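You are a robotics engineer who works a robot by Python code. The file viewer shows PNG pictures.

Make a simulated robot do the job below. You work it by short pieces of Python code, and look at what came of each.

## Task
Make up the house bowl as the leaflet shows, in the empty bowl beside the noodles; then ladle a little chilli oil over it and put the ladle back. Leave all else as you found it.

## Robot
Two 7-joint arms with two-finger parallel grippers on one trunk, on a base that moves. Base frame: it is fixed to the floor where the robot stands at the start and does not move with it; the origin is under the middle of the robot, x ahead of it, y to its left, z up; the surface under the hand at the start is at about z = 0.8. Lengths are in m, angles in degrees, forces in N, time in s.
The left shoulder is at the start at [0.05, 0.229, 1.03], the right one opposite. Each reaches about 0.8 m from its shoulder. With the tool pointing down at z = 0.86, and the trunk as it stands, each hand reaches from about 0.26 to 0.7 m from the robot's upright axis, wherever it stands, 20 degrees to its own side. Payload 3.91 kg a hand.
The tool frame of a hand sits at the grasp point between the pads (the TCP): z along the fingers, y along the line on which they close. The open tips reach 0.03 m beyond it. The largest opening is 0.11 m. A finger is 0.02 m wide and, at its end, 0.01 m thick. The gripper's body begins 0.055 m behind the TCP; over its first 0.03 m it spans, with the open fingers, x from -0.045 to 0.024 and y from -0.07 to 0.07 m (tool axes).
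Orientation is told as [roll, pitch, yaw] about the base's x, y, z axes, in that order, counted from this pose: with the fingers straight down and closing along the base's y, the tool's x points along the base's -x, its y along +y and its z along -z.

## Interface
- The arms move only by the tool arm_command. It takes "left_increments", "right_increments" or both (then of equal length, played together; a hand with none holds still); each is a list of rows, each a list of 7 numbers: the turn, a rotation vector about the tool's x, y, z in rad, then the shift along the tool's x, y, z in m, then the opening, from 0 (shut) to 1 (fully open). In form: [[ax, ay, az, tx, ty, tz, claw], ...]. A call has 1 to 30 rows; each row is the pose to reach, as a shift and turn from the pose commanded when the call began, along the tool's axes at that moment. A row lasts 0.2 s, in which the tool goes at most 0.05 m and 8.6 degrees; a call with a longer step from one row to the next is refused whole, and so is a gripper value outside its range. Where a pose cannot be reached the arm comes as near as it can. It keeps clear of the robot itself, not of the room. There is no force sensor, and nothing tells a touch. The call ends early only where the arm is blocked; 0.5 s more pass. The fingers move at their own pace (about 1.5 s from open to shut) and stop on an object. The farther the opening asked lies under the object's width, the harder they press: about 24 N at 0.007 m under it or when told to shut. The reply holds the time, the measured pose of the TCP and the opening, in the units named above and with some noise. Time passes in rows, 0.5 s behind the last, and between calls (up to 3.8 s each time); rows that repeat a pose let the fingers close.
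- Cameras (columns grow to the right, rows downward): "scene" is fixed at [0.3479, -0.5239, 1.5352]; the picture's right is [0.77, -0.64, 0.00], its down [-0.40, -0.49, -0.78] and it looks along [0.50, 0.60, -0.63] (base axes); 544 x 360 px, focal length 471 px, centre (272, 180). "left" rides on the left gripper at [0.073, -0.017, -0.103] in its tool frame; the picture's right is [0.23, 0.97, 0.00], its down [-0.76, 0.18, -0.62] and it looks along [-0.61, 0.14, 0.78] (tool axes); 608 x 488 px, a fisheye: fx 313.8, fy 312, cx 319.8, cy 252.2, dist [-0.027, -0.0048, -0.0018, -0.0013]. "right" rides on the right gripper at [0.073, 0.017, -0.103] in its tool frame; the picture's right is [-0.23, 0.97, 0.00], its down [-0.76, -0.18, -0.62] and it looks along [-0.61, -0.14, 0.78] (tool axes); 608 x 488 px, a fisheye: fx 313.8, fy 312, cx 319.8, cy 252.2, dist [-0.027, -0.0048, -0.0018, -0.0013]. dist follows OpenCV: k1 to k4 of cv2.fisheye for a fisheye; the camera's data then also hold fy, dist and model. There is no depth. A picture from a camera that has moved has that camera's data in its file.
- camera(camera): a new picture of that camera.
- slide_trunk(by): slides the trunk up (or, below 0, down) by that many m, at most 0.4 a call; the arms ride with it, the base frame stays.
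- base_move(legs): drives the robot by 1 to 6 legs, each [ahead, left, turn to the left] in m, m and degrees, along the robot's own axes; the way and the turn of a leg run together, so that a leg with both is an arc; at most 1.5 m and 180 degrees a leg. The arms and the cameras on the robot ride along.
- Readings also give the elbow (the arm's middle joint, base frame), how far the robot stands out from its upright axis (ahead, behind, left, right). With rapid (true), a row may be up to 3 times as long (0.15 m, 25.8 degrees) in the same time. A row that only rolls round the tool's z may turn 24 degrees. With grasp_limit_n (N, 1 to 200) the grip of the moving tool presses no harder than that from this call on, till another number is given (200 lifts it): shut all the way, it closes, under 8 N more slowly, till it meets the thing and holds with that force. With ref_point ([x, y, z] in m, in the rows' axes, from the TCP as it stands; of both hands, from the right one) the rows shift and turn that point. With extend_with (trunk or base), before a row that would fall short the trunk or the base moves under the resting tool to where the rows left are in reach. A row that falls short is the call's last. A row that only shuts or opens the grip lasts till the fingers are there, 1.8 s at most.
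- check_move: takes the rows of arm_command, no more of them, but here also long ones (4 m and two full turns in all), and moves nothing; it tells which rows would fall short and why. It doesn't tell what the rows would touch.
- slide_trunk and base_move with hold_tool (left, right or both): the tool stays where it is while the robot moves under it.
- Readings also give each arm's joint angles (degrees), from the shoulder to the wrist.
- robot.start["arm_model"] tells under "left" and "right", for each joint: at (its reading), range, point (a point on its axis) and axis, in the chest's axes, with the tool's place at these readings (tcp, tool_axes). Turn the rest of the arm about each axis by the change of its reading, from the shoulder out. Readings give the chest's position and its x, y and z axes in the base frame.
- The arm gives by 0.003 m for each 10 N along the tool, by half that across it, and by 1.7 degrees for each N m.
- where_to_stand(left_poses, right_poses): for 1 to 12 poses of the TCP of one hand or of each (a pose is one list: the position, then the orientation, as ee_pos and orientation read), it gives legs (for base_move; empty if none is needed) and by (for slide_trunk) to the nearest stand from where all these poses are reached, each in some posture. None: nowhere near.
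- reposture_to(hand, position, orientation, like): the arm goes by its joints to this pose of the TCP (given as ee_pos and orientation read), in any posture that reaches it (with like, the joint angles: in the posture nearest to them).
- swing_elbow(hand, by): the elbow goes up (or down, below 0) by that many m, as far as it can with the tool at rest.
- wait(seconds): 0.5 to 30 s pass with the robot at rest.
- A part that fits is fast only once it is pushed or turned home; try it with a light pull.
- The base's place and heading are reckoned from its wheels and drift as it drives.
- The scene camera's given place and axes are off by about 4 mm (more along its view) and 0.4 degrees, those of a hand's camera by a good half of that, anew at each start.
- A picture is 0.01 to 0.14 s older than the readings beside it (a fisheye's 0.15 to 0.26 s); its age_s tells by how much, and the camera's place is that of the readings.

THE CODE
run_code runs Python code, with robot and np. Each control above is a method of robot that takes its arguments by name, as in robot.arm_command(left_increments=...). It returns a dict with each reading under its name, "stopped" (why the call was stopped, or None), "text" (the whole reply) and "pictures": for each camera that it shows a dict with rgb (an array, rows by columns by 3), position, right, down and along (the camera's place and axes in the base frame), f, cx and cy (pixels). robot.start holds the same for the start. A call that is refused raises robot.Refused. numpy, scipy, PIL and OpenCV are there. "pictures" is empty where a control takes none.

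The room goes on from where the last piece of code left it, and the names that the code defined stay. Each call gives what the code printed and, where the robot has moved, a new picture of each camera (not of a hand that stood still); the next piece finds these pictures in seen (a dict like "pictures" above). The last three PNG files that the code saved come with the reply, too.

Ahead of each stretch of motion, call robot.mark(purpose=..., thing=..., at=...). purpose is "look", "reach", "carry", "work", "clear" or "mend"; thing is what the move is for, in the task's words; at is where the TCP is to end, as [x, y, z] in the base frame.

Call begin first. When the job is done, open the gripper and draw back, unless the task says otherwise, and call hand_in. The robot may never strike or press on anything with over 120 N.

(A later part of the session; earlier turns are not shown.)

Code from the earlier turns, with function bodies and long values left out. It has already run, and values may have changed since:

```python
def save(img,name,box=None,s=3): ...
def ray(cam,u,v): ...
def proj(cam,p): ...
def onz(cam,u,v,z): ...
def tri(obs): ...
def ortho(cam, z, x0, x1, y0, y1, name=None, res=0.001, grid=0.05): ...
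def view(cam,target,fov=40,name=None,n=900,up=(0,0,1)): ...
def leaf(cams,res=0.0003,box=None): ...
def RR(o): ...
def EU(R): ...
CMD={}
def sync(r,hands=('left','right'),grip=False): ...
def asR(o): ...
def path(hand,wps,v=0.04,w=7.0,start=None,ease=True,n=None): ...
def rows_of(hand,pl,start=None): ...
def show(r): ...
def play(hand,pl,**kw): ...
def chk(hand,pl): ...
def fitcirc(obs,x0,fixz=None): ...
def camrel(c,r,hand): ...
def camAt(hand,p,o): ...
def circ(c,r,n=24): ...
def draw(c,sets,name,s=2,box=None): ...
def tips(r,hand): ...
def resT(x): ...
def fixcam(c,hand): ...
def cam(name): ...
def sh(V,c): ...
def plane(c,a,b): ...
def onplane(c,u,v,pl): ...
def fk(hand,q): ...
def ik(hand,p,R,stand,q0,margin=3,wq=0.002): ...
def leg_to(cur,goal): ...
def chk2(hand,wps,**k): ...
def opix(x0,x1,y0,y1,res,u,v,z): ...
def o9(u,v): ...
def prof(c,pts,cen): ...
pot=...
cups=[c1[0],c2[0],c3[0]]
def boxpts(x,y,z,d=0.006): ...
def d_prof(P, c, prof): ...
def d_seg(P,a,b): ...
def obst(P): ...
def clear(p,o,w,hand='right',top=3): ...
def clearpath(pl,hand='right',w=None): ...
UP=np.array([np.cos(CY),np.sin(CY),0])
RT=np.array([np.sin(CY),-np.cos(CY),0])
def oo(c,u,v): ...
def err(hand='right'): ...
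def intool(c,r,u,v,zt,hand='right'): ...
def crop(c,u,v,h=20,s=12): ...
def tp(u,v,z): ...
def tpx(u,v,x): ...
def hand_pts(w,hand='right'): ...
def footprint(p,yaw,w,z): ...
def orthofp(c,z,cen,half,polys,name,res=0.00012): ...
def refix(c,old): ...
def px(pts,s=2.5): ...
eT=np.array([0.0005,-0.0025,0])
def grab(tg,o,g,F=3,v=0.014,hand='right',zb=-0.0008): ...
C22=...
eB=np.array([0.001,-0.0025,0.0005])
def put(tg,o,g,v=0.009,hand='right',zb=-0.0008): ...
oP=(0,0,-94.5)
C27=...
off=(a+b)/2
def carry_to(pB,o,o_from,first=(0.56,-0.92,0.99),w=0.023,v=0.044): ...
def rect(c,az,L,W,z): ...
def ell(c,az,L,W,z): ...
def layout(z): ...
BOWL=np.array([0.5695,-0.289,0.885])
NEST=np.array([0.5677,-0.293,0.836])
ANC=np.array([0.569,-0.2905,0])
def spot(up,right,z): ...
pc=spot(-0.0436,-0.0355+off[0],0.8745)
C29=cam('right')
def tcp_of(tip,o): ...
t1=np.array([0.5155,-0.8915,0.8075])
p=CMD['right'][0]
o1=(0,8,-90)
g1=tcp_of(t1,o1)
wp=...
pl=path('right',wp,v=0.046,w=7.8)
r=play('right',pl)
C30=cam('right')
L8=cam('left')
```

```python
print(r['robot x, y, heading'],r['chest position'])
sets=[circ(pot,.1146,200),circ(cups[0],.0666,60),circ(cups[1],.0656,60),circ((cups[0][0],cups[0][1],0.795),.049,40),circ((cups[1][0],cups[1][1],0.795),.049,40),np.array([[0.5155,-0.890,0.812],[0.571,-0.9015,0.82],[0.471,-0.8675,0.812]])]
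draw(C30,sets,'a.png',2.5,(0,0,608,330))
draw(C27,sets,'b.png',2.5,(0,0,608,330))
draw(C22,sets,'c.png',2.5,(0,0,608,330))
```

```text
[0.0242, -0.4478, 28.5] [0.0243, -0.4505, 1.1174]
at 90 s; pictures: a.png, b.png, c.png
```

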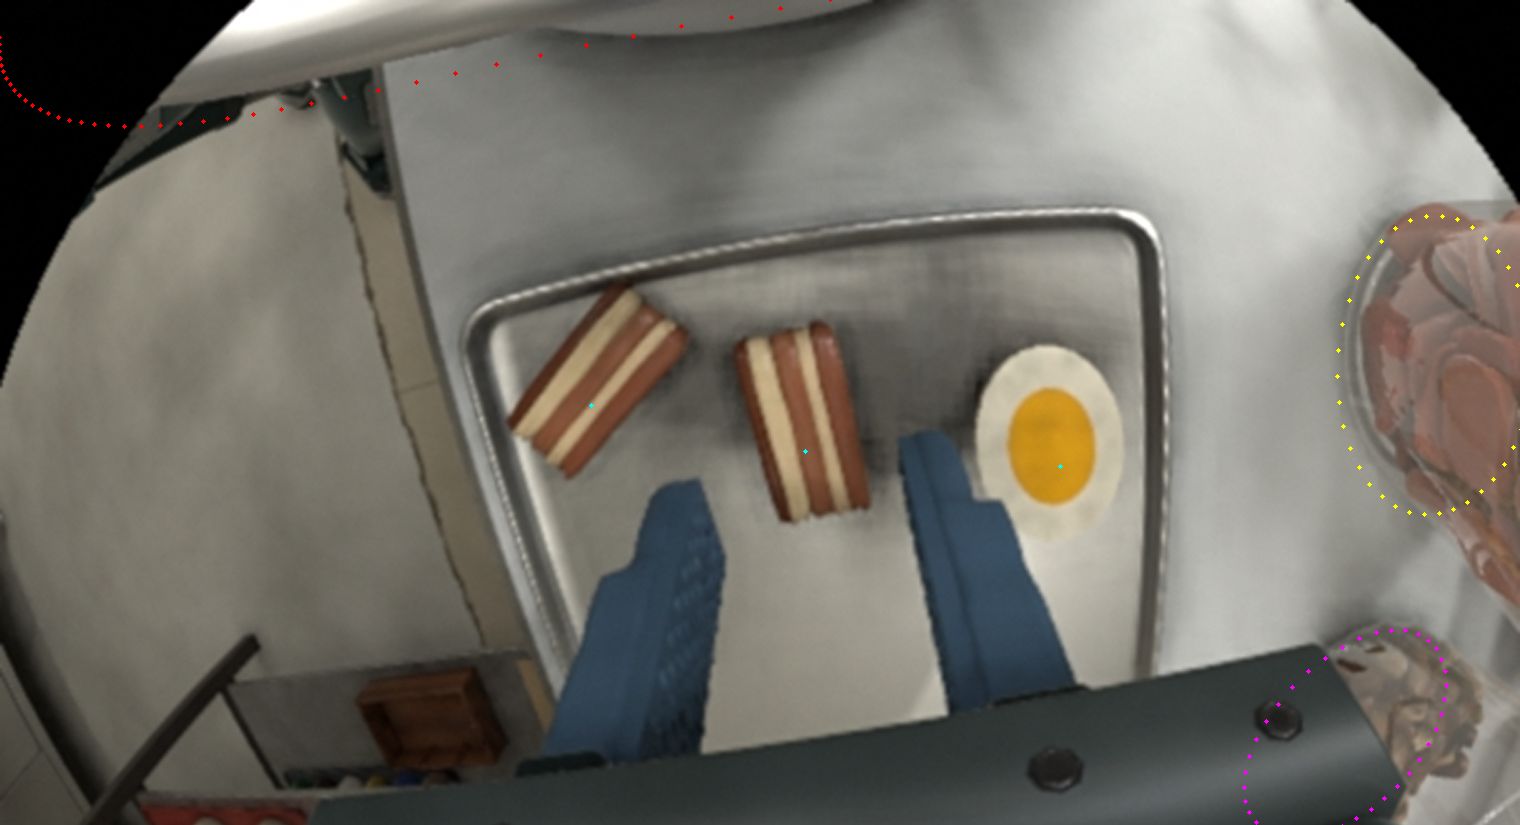

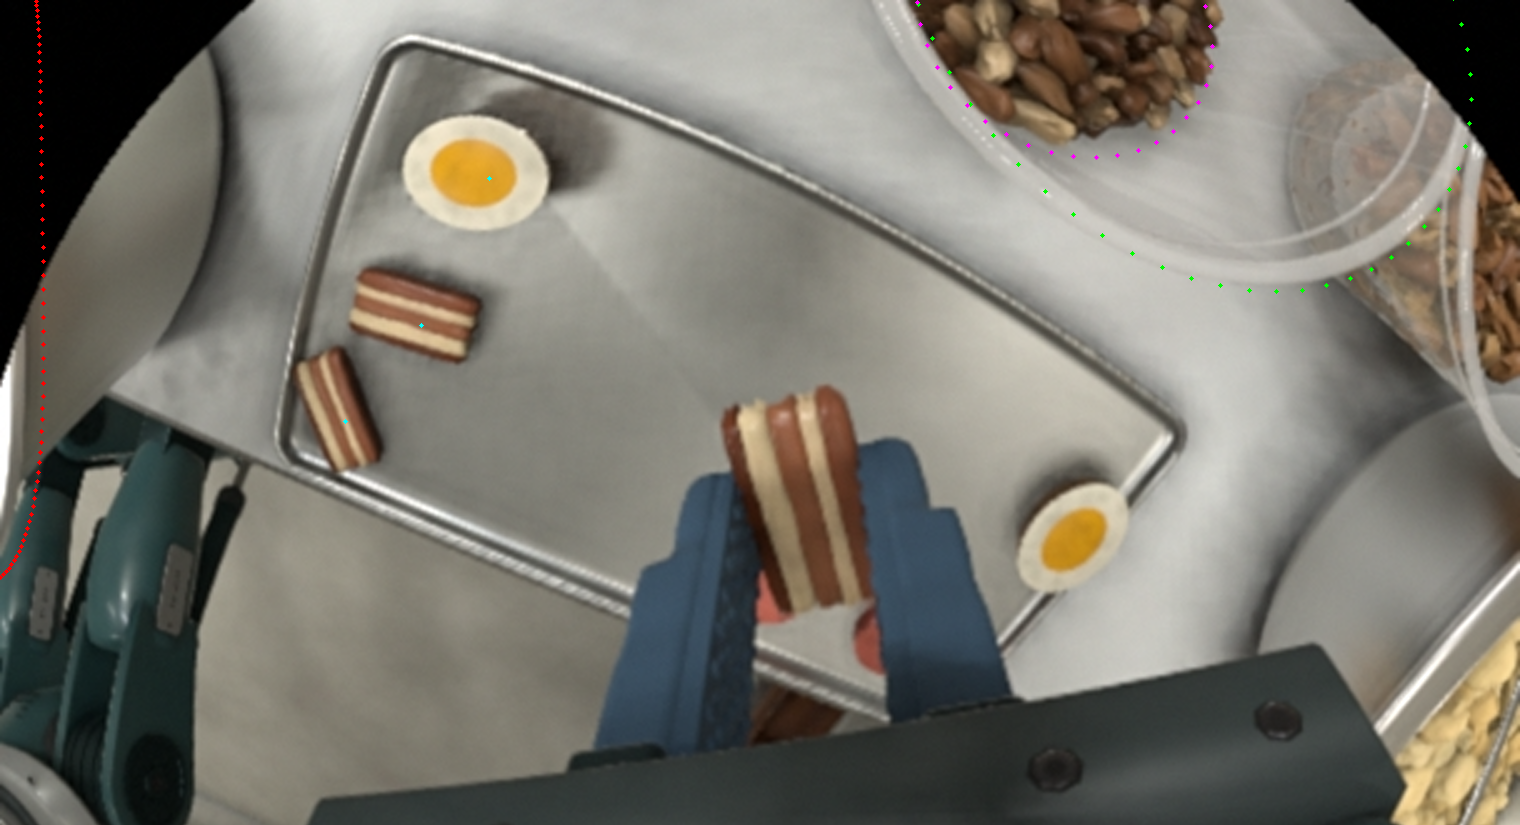

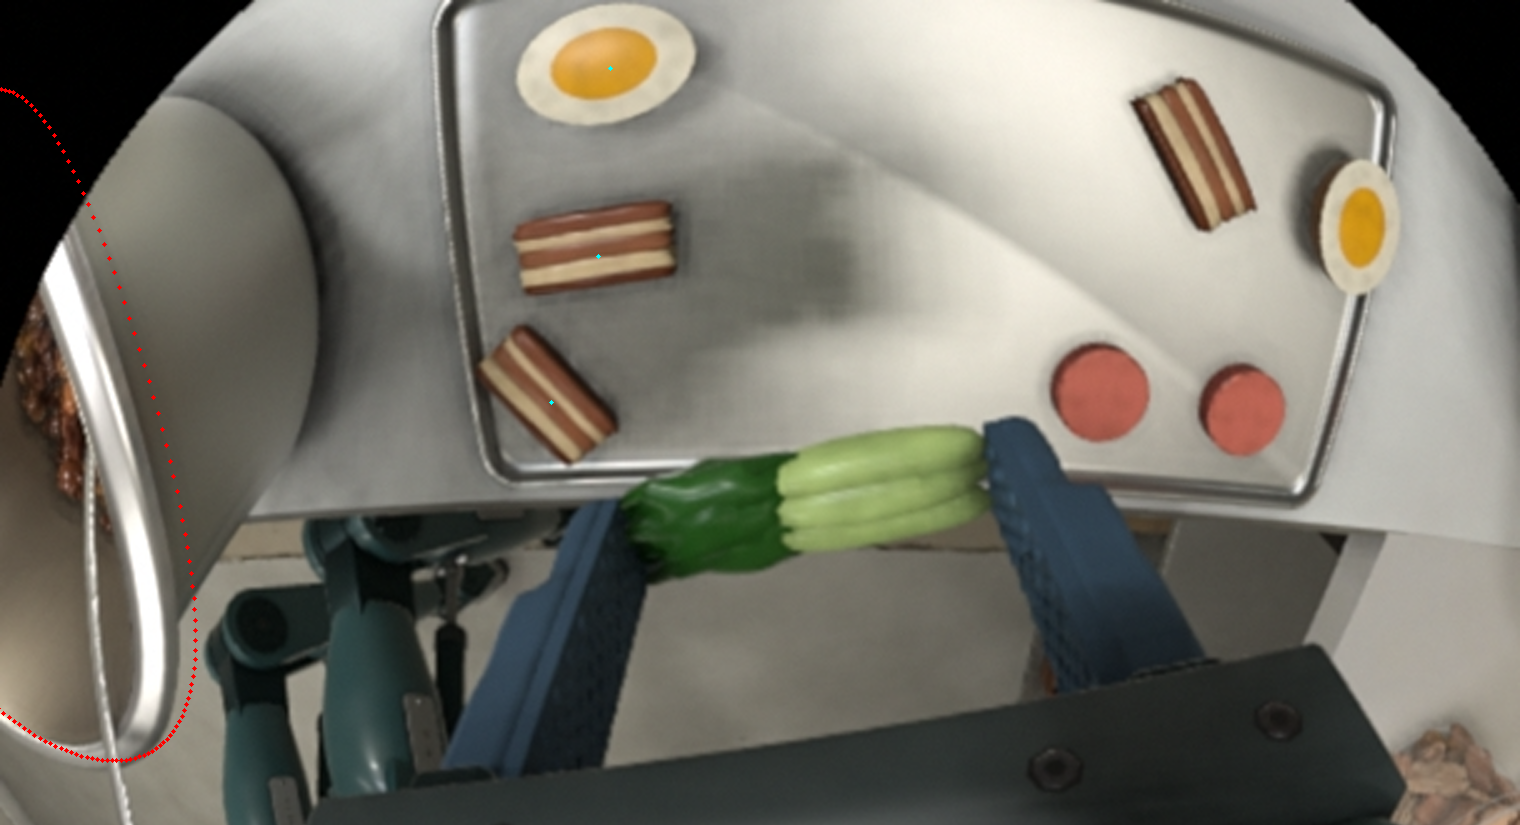

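```python
t1=np.array([0.5167,-0.8855,0.8075]); g1=tcp_of(t1,o1)
r=grab(g1,o1,0.31,zb=-0.0003)
G1=dict(p=np.array(r['right_ee_pos']),o=r['right_orientation'])
C31=cam('right'); save(C31['rgb'],'a.png',(200,100,440,280),4)
if r['right_opening']>0.015:
    p=CMD['right'][0]
    robot.mark(purpose='carry',thing='second pork slice',at=[0.555,-0.245,0.883])
    wp=[(p+[0,-0.002,0.03],None,0,0.015),((0.525,-0.892,0.95),None,0,0.032)]
    r=play('right',path('right',wp))
    C32=cam('right'); save(C32['rgb'],'b.png',(200,100,440,280),4)
```

```text
right t 92.9 [0.5152, -0.8884, 0.8388] [0.1, 8.0, -90.1] open 0.0219 err [ 0.0008 -0.0015  0.0004] 0.2 q [73.9, 111.5, -97.8, 92.0, -75.9, 66.0, -85.8] chest z 1.1174
right t 94.5 [0.5261, -0.8941, 0.9498] [0.2, 8.0, -90.1] open 0.0215 err [ 0.0011 -0.0021 -0.0002] 0.2 q [74.3, 114.0, -78.1, 91.3, -75.8, 86.2, -84.1] chest z 1.1167
at 95 s; pictures: scene, right, a.png, b.png
```

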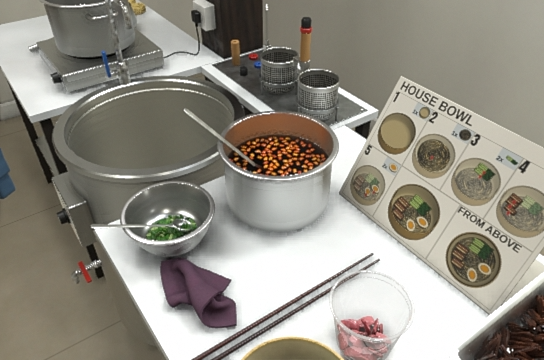

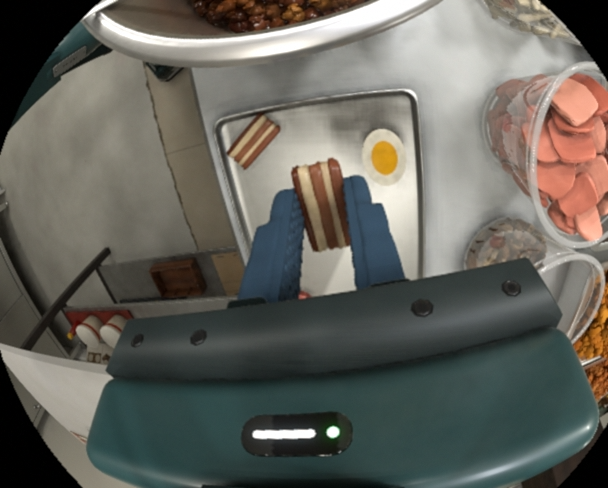

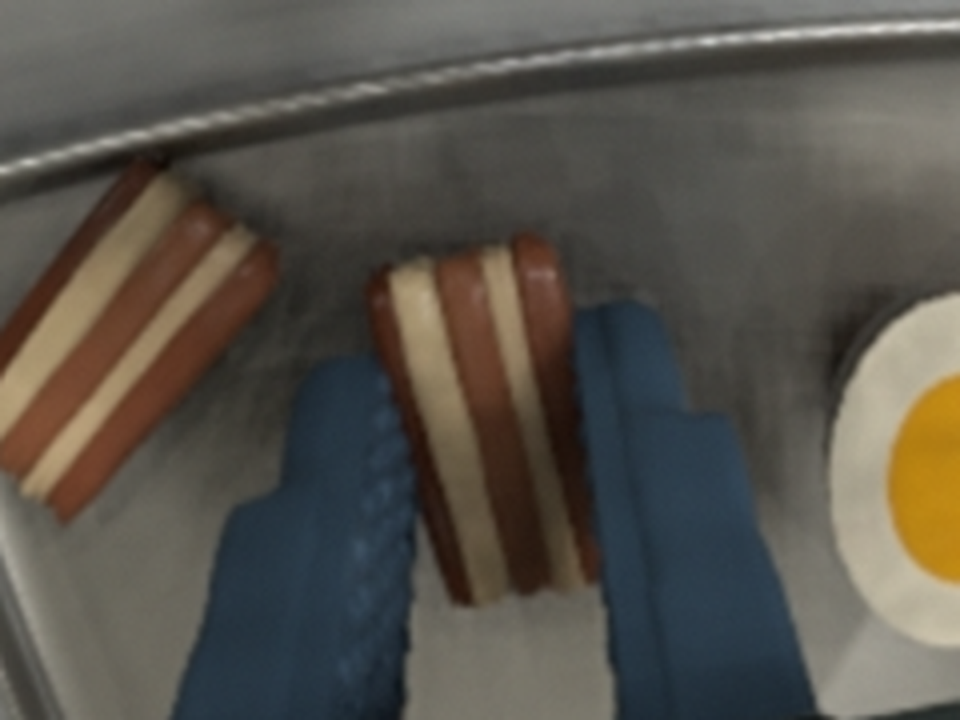

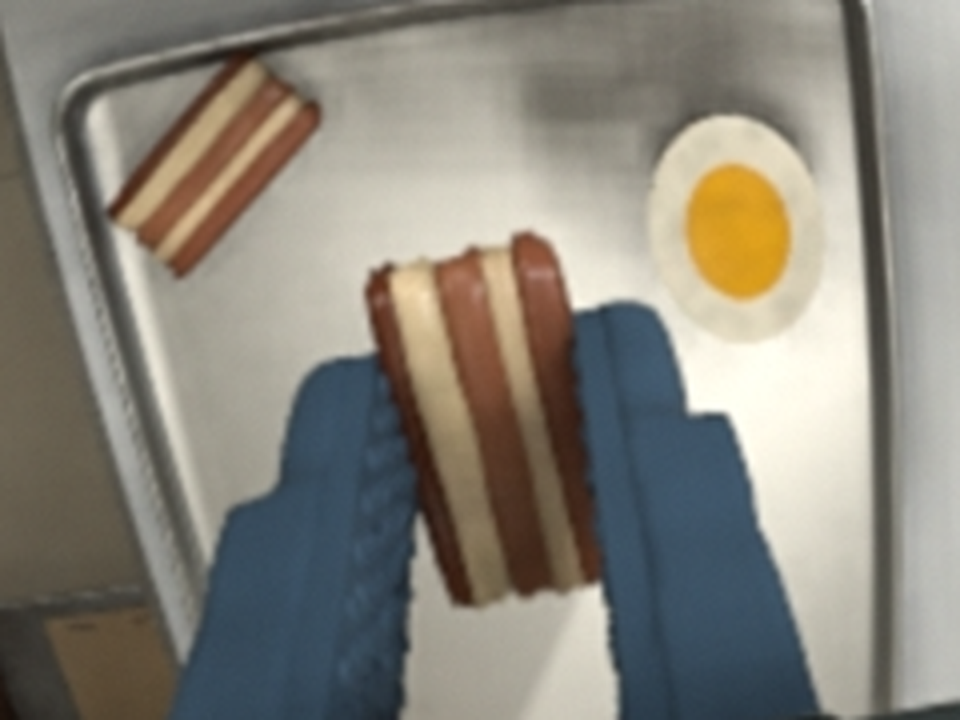

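```python
ce=(onz(C31,200+466/4,100+275/4,0.8125)+onz(C31,200+530/4,100+593/4,0.8125))/2; print(ce, np.linalg.norm(onz(C31,200+466/4,100+275/4,0.8125)-onz(C31,200+530/4,100+593/4,0.8125)))
off1=RR(G1['o']).T@(ce-G1['p']); print(off1)
ob=(0,8,-94.5)
def tcp_for(top_center,o,off): return np.array(top_center)-asR(o)@off
pb=tcp_for(spot(-0.0174,-0.0486,0.850+0.007+0.012),ob,off1); print(pb,clear(pb-[0,0,0.012],ob,0.029))
wp=[((0.54,-0.85,0.995),(0,8,-91),0),((0.56,-0.68,1.005),(0,8,-92),0),((0.56,-0.40,0.985),(0,8,-94),0),(pb+[0,-0.014,0.055]-eB,ob,0),(pb-eB,ob,0,0.022)]
pl=path('right',wp,v=0.044); print(len(pl),clearpath(pl,w=0.022))
if chk2('right',wp,v=0.044):
    r=play('right',pl)
    C33=cam('right'); orthofp(C33,0.849,BOWL,0.1,layout(0.849),'a.png',0.0002)
    draw(C33,[circ(BOWL,.092,72),circ(NEST,.075,48)],'b.png',2,(0,0,608,330))
```

```text
[ 0.51532124 -0.8883458   0.8125    ] 0.04242790154238837
[-3.60636638e-03  7.56715924e-05  2.60517952e-02]
[ 0.55538704 -0.24073296  0.89530017] [(0.0128, 'finger', 'bowl'), (0.0241, 'finger', 'knob'), (0.0519, 'body', 'bowl')]
21 [(0.0134, ('finger', 'bowl'), 20), (0.028, ('finger', 'knob'), 20), (0.0422, ('finger', 'pot'), 2), (0.0626, ('body', 'bowl'), 20)]
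   every row is in reach
right t 99.2 [0.5572, -0.2391, 0.8946] [0.1, 7.8, -94.6] open 0.0215 err [ 0.0028 -0.0009 -0.0002] 0.3 q [77.5, 17.7, -75.5, 69.4, -104.0, 87.8, -7.4] chest z 1.1191
at 99 s; pictures: scene, right, a.png, b.png
```

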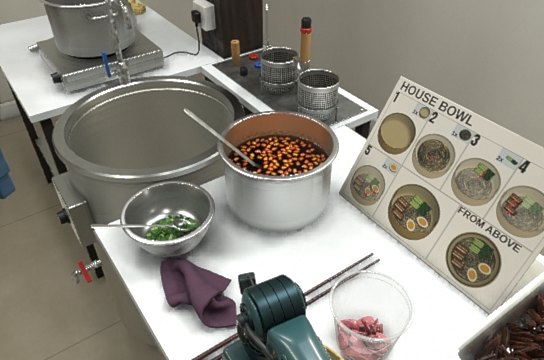

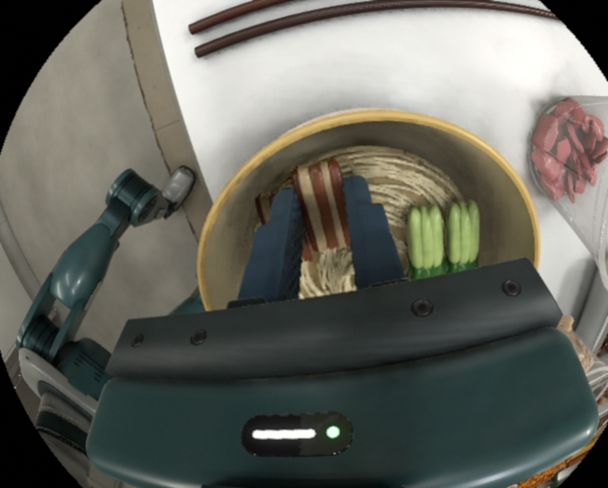

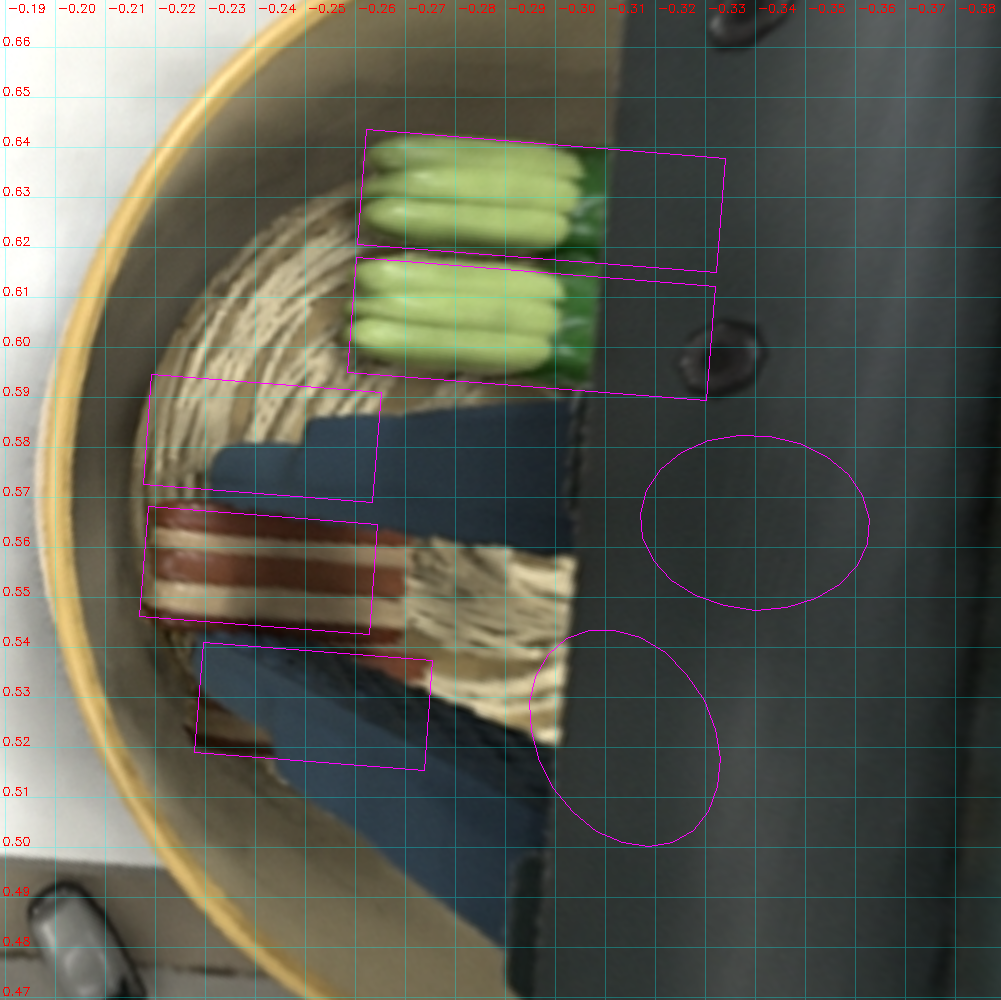

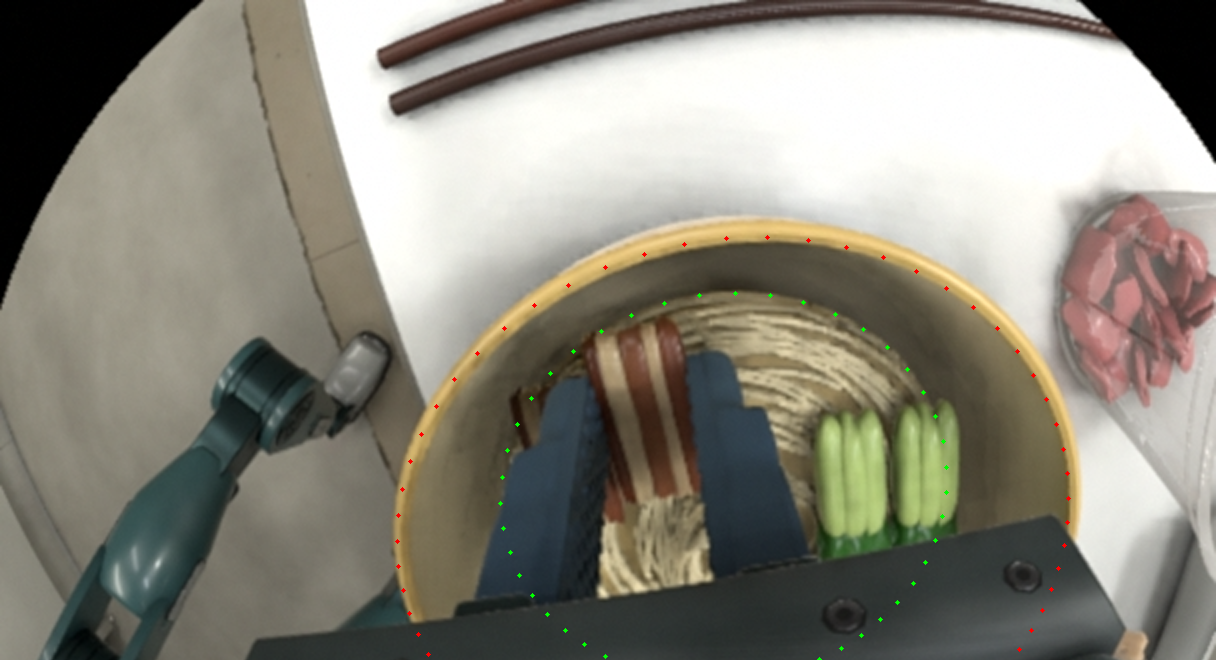

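```python
r=put(np.array([0.5570,-0.2395,0.8833]),ob,0.26,v=0.007,zb=-0.0003)
C34=cam('right'); orthofp(C34,0.849,BOWL,0.1,layout(0.849),'a.png',0.0002)
```

```text
right t 100.2 [0.5549, -0.2401, 0.8839] [0.1, 7.8, -94.6] open 0.0288 err [ 0.0007 -0.0015  0.0007] 0.3 q [76.6, 17.8, -76.0, 69.4, -104.5, 86.8, -7.5] chest z 1.1191
at 100 s; pictures: scene, right, a.png
```

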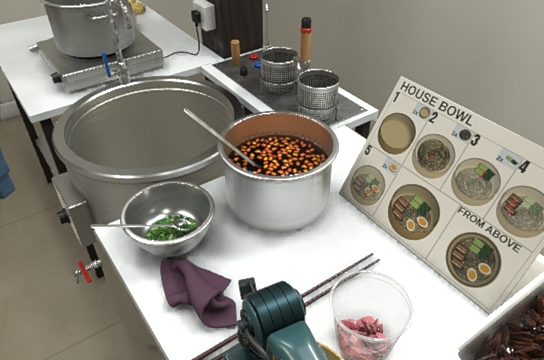

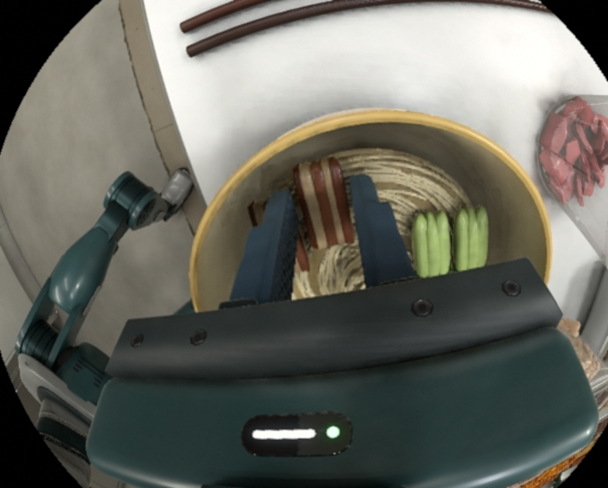

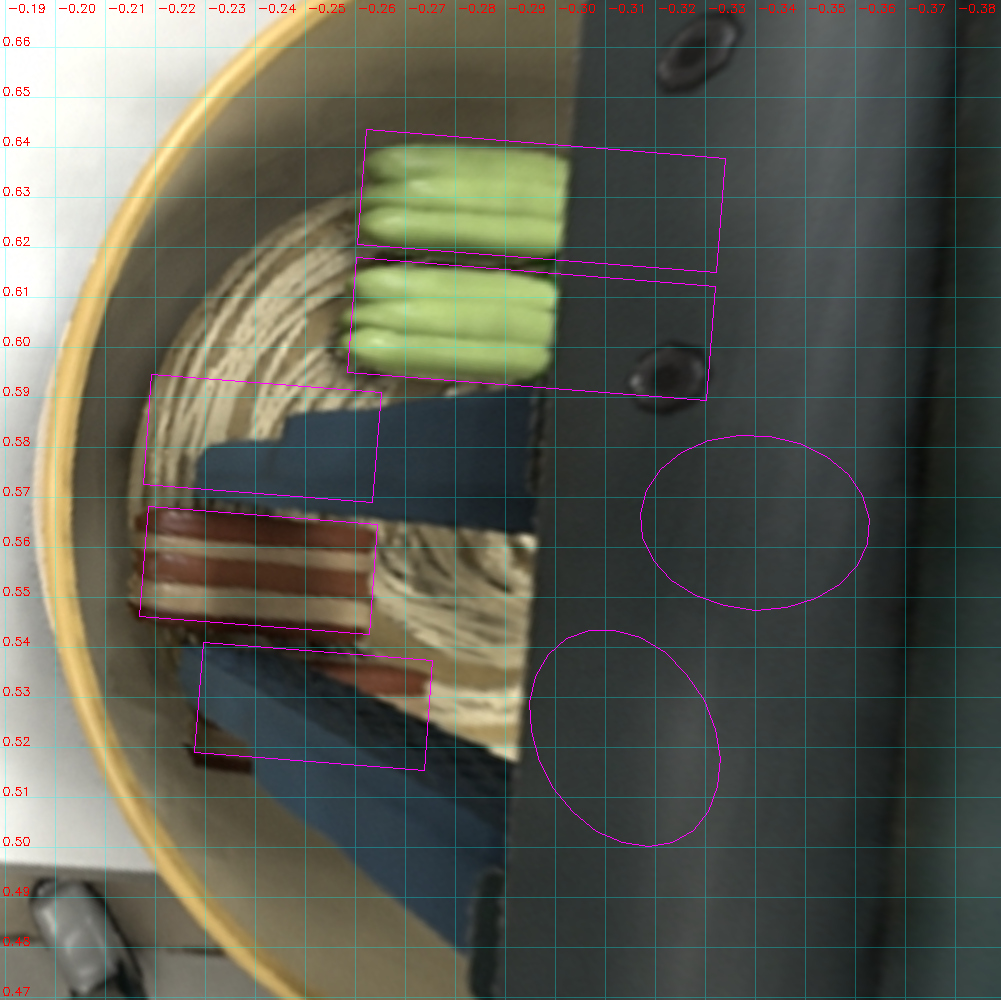

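```python
c2=np.array([0.4725,-0.8615,0]); az2=33.0
def pose2(c,az,zlow,w=0.032,gap=0.0022,s0=-0.012,tilt=20):
    S_=np.array([np.cos(np.radians(az)),np.sin(np.radians(az)),0]); N_=np.array([-S_[1],S_[0],0])
    o=(0,tilt,az-180)
    low=np.array([c[0],c[1],zlow])+S_*s0+N_*(0.011+gap-w/2)
    return low-RR(o)@[-0.0095,0,0.032],o
def fingerpoly(p,o,w,ztop):
    R=asR(o); out=[]
    for s_ in (1,-1):
        lo=np.array(p)+R@[-0.0095,0,0.032]; h=ztop-lo[2]
        a=R@[1,0,0]; b=-R@[0,0,1]
        e1=lo+a*min(0.019,h/max(a[2],1e-6)); e2=lo+b*h/b[2]
        y=R@[0,1,0]
        out.append(np.array([e1+y*s_*w/2,e2+y*s_*w/2,e2+y*s_*(w/2+0.0105),e1+y*s_*(w/2+0.0105)]))
    return out
g2,o2=pose2(c2,az2,0.806); print(g2,o2,clear(g2,o2,0.032,top=4))
orthofp(C30,0.812,c2,0.05,fingerpoly(g2,o2,0.032,0.811),'a.png',0.0001)
p=CMD['right'][0]
wp=[(p+[0.001,0,0.015],None,0.26,0.012),(p+[0.002,-0.004,0.055],None,0.26,0.03),((0.56,-0.40,0.985),(0,10,-102),0.29),((0.55,-0.70,1.005),(0,15,-124),0.29),((0.475,-0.875,0.975),(0,19,-143),0.29),(g2+[-0.002,-0.004,0.07]-eT,o2,0.29,0.035),(g2+[0,0,0.016]-eT,o2,0.29,0.025)]
pl=path('right',wp,v=0.046,w=7.8); print(len(pl),clearpath(pl))
chk2('right',wp+[(g2,o2,0.29)],v=0.046,w=7.8)
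```

```text
[ 0.46226887 -0.87148279  0.83931936] (0, 20, -147.0) [(0.0382, 'cam', 'pot'), (0.0422, 'body', 'pot'), (0.0546, 'body', 'spoon'), (0.0567, 'finger', 'pot')]
27 [(0.0108, ('finger', 'bowl'), 0), (0.0263, ('finger', 'knob'), 0), (0.0366, ('finger', 'pot'), 21), (0.0376, ('body', 'pot'), 26)]
   every row is in reach
at 100 s; pictures: scene, a.png
```

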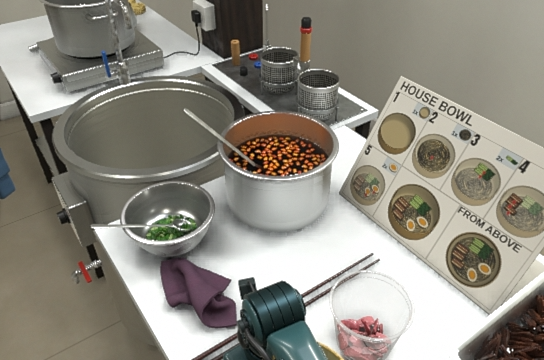

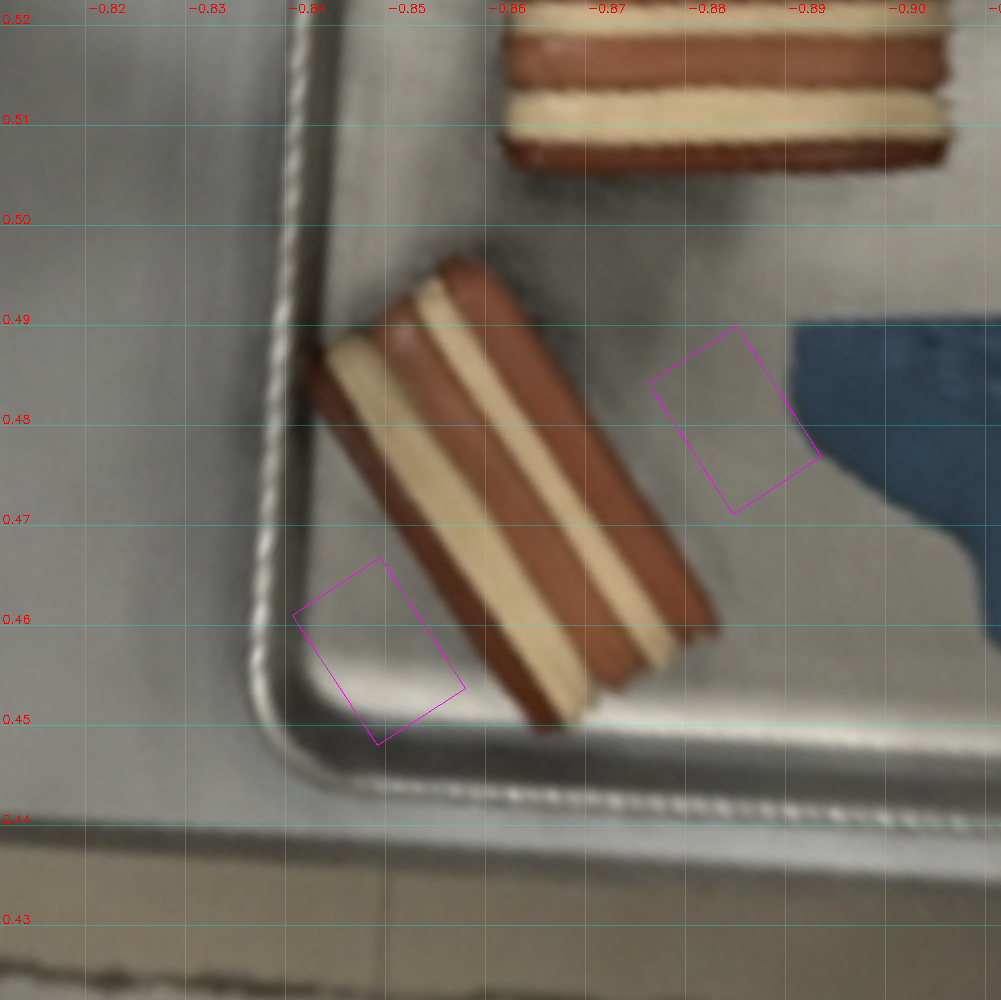

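```python
robot.mark(purpose='reach',thing='third pork slice',at=list(map(float,g2)))
r=play('right',pl); print(r['right_elbow'])
C35=cam('right'); pn=np.array(r['right_ee_pos'])
orthofp(C35,0.812,c2,0.05,fingerpoly(g2,o2,0.032,0.811),'a.png',0.0001)
L9=cam('left'); view(L9,(0.58,-0.29,0.85),24,'b.png',900);
```

```text
right t 105.9 [0.4613, -0.8709, 0.855] [0.0, 20.0, -146.9] open 0.032 err [-0.0005 -0.0019 -0.0003] 0.1 q [80.5, 131.2, -103.4, 112.7, -81.9, 50.6, -28.7] chest z 1.1171
[0.1303, -0.934, 1.1433]
at 106 s; pictures: scene, right, a.png, b.png
```

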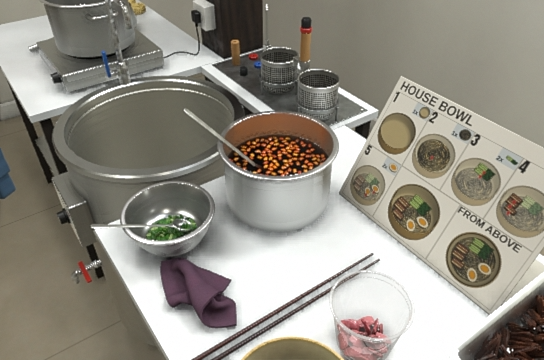

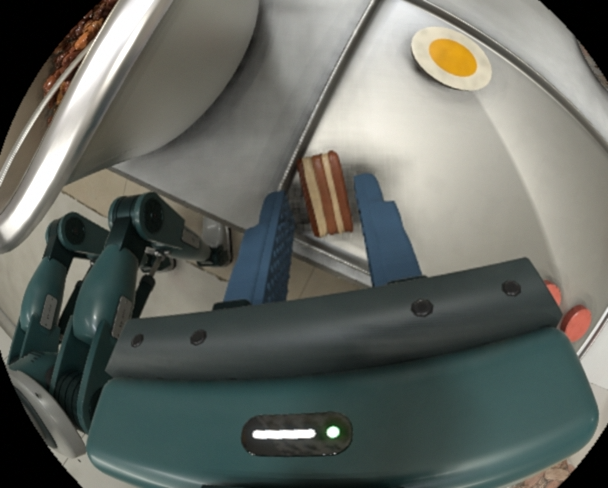

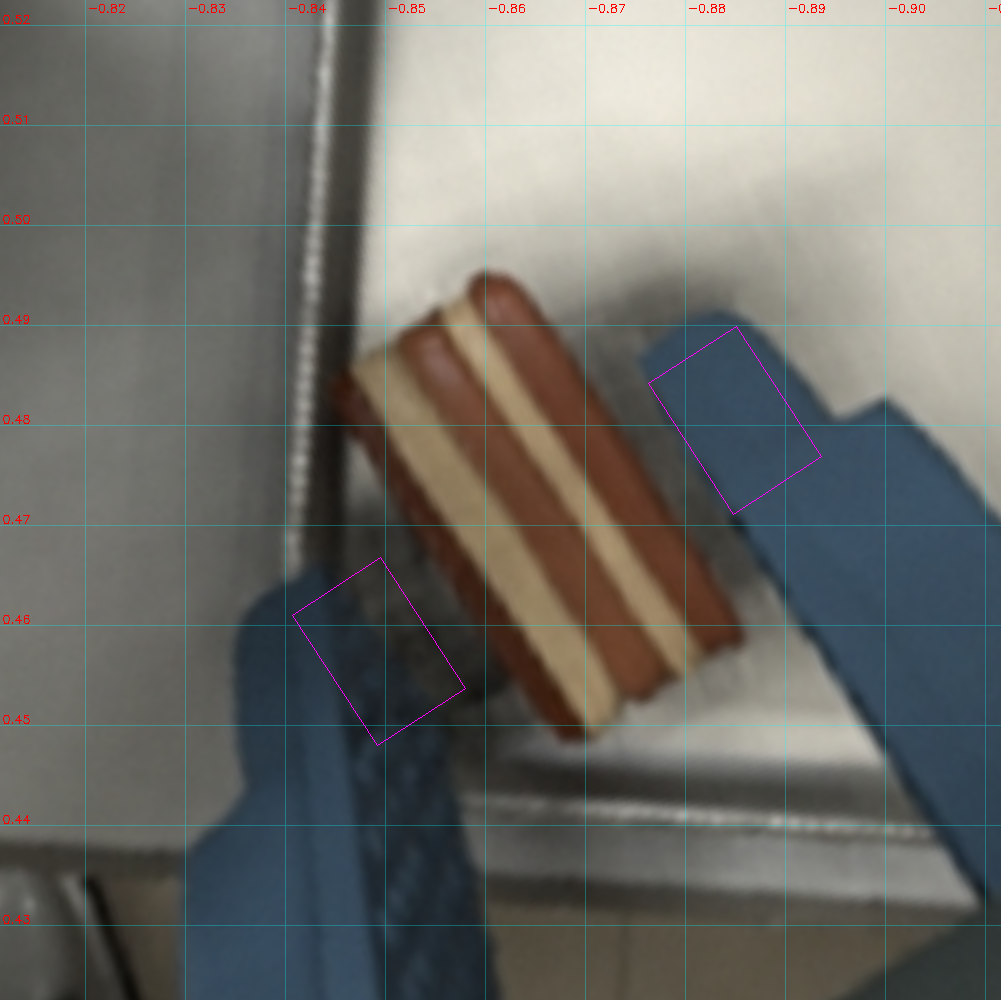

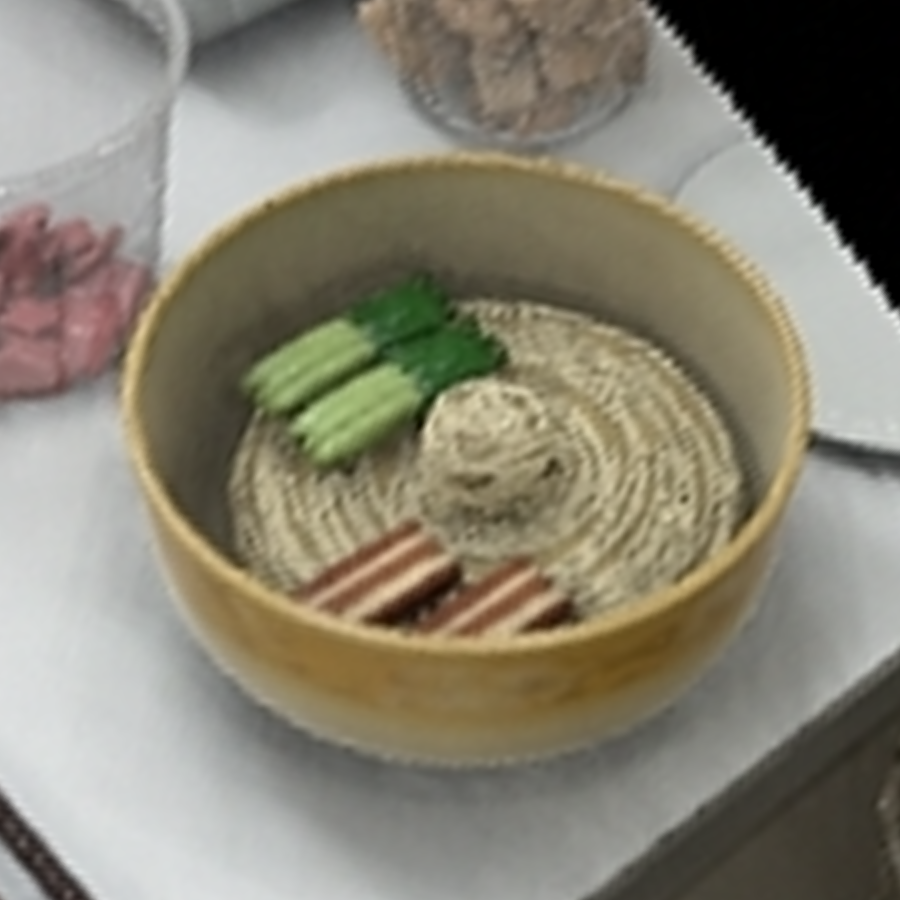

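```python
c2=np.array([0.4713,-0.8643,0]); g2,o2=pose2(c2,33.5,0.8058,gap=0.002)
r=grab(g2,o2,0.29,v=0.007,zb=-0.0003)
G2=dict(p=np.array(r['right_ee_pos']),o=r['right_orientation']); print(g2)
C36=cam('right'); save(C36['rgb'],'a.png',(200,100,440,300),4)
```

```text
right t 108.1 [0.463, -0.8742, 0.8395] [-0.1, 20.0, -146.3] open 0.0214 err [ 0.0013 -0.0016  0.0004] 0.3 q [81.4, 130.4, -105.9, 111.2, -82.2, 49.2, -30.2] chest z 1.1122
[ 0.46126676 -0.87453847  0.83911936]
at 108 s; pictures: scene, right, a.png
```

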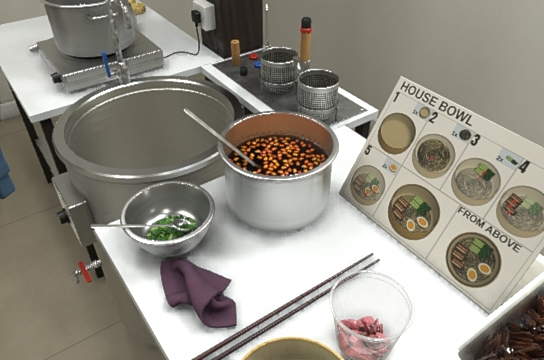

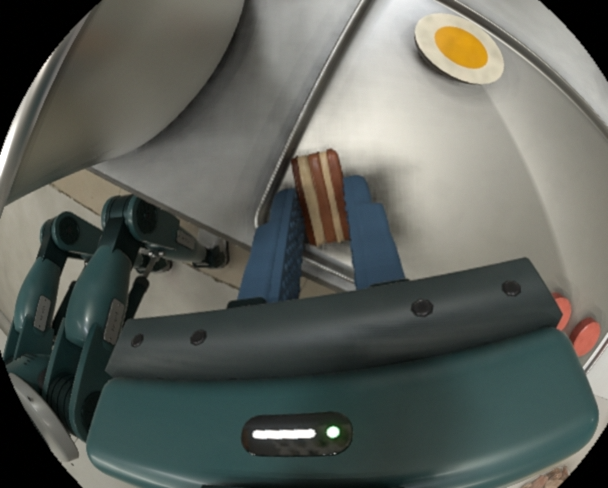

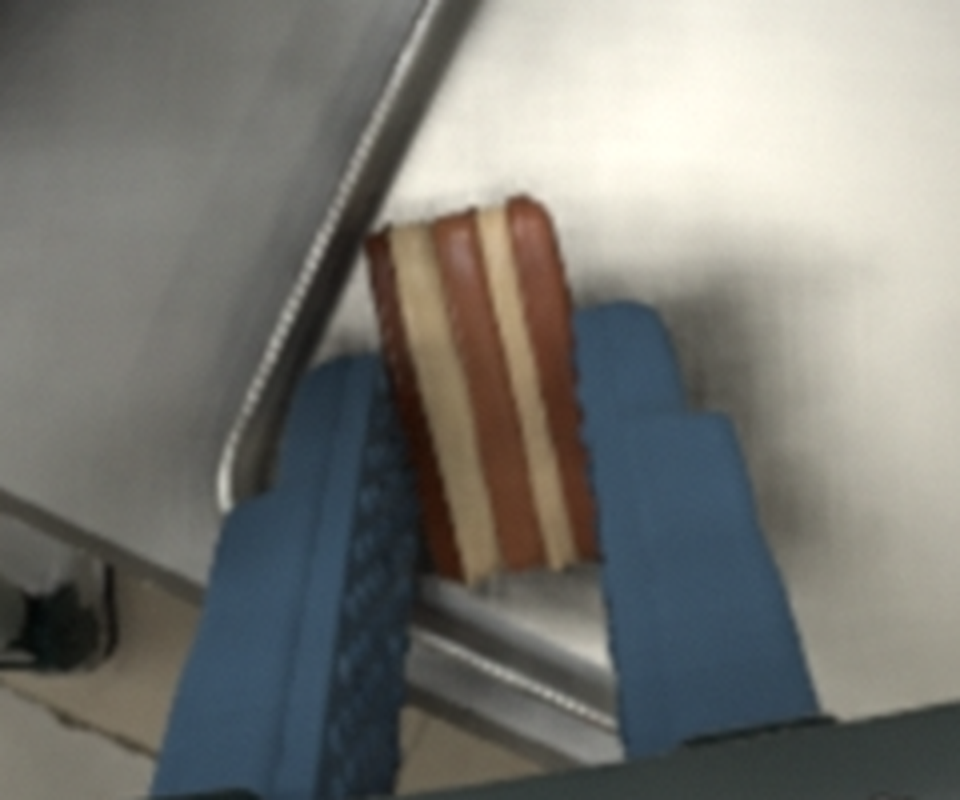

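```python
ce=(onz(C36,200+458/4,100+220/4,0.8125)+onz(C36,200+525/4,100+570/4,0.8125))/2
off2=RR(G2['o']).T@(ce-G2['p']); print(ce,off2)
p=CMD['right'][0]
robot.mark(purpose='carry',thing='third pork slice',at=[0.58,-0.25,0.884])
wp=[(p+[0.002,-0.003,0.025],None,0,0.012),((0.485,-0.895,0.95),(0,20,-143),0,0.03)]
pl=path('right',wp); print(clearpath(pl,w=0.022))
r=play('right',pl)
C37=cam('right'); save(C37['rgb'],'a.png',(200,100,440,300),4)
```

```text
[ 0.47202937 -0.86888541  0.8125    ] [0.00059538 0.00063893 0.02894843]
[(0.0401, ('cam', 'pot'), 0), (0.0415, ('body', 'pot'), 1), (0.0492, ('finger', 'pot'), 5), (0.0545, ('body', 'spoon'), 2)]
right t 110.0 [0.4854, -0.8964, 0.9496] [0.1, 20.1, -143.2] open 0.0214 err [ 0.0004 -0.0014 -0.0004] 0.3 q [79.1, 130.8, -84.4, 105.6, -72.4, 69.0, -36.0] chest z 1.1118
at 110 s; pictures: scene, right, a.png
```

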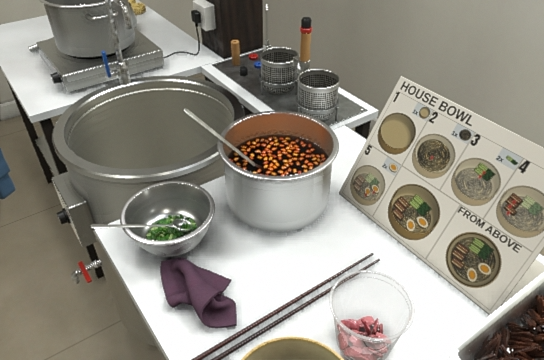

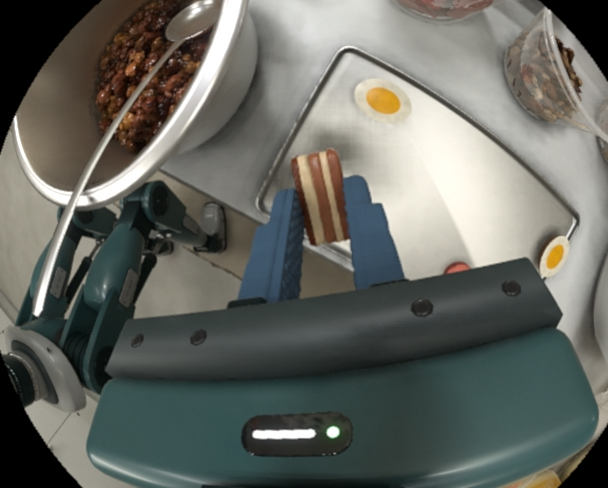

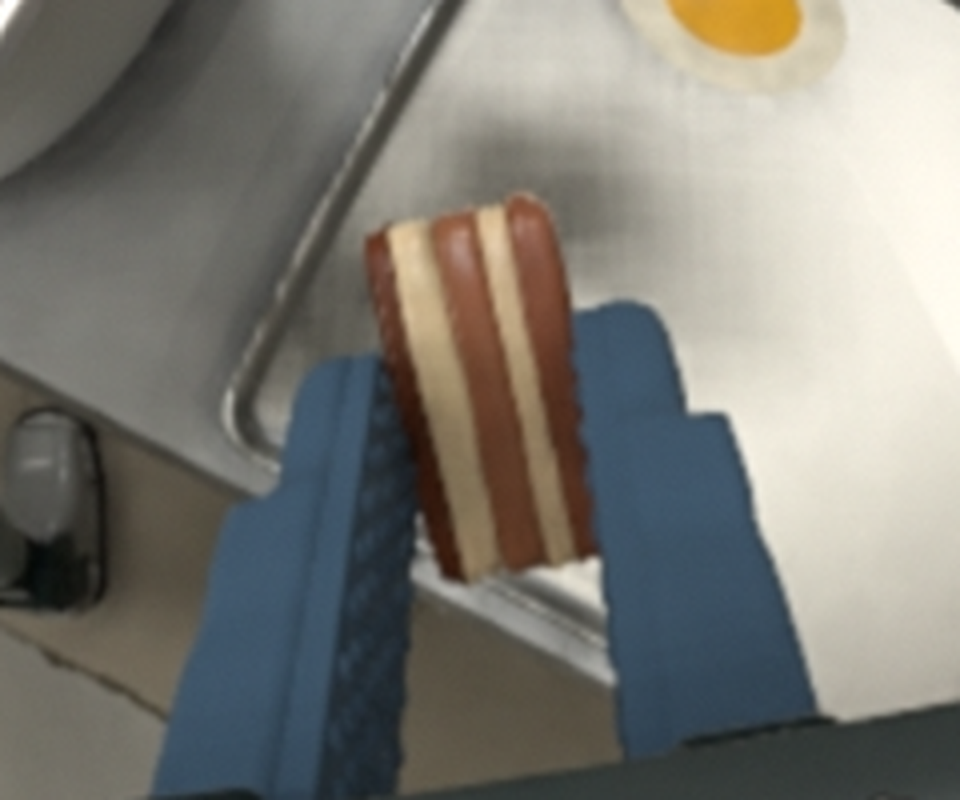

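```python
oa=(0,20,-94.5); off2[1]=0; eB=np.array([0.0015,-0.0015,0.0003])
pa=tcp_for(spot(0.009,-0.05,0.8125+0.0447+0.012),oa,off2); print(pa,clear(pa-[0,0,0.012],oa,0.029))
wp=[((0.52,-0.85,0.995),(0,20,-137),0),((0.56,-0.68,1.005),(0,20,-122),0),((0.575,-0.41,0.985),(0,20,-102),0),(pa+[0,-0.014,0.055]-eB,oa,0),(pa-eB,oa,0,0.022)]
pl=path('right',wp,v=0.044); print(len(pl),clearpath(pl,w=0.022))
if chk2('right',wp,v=0.044):
    r=play('right',pl)
    C38=cam('right'); orthofp(C38,0.849,BOWL,0.1,layout(0.849)+fingerpoly(pa-[0,0,0.012],oa,0.029,0.854),'a.png',0.0002)
    draw(C38,[circ(BOWL,.092,72),circ(NEST,.075,48)],'b.png',2,(0,0,608,330))
```

```text
[ 0.5810745  -0.25178844  0.89619899] [(0.0199, 'finger', 'knob'), (0.0209, 'finger', 'bowl'), (0.0504, 'body', 'bowl')]
21 [(0.0231, ('finger', 'bowl'), 20), (0.025, ('finger', 'knob'), 20), (0.0395, ('finger', 'pot'), 2), (0.0614, ('body', 'bowl'), 20)]
   every row is in reach
right t 114.7 [0.5788, -0.2527, 0.8962] [0.0, 20.0, -94.6] open 0.0214 err [-0.0008 -0.0024  0.0003] 0.1 q [76.1, 26.4, -73.8, 75.8, -101.0, 76.7, -10.3] chest z 1.1095
at 115 s; pictures: scene, right, a.png, b.png
```

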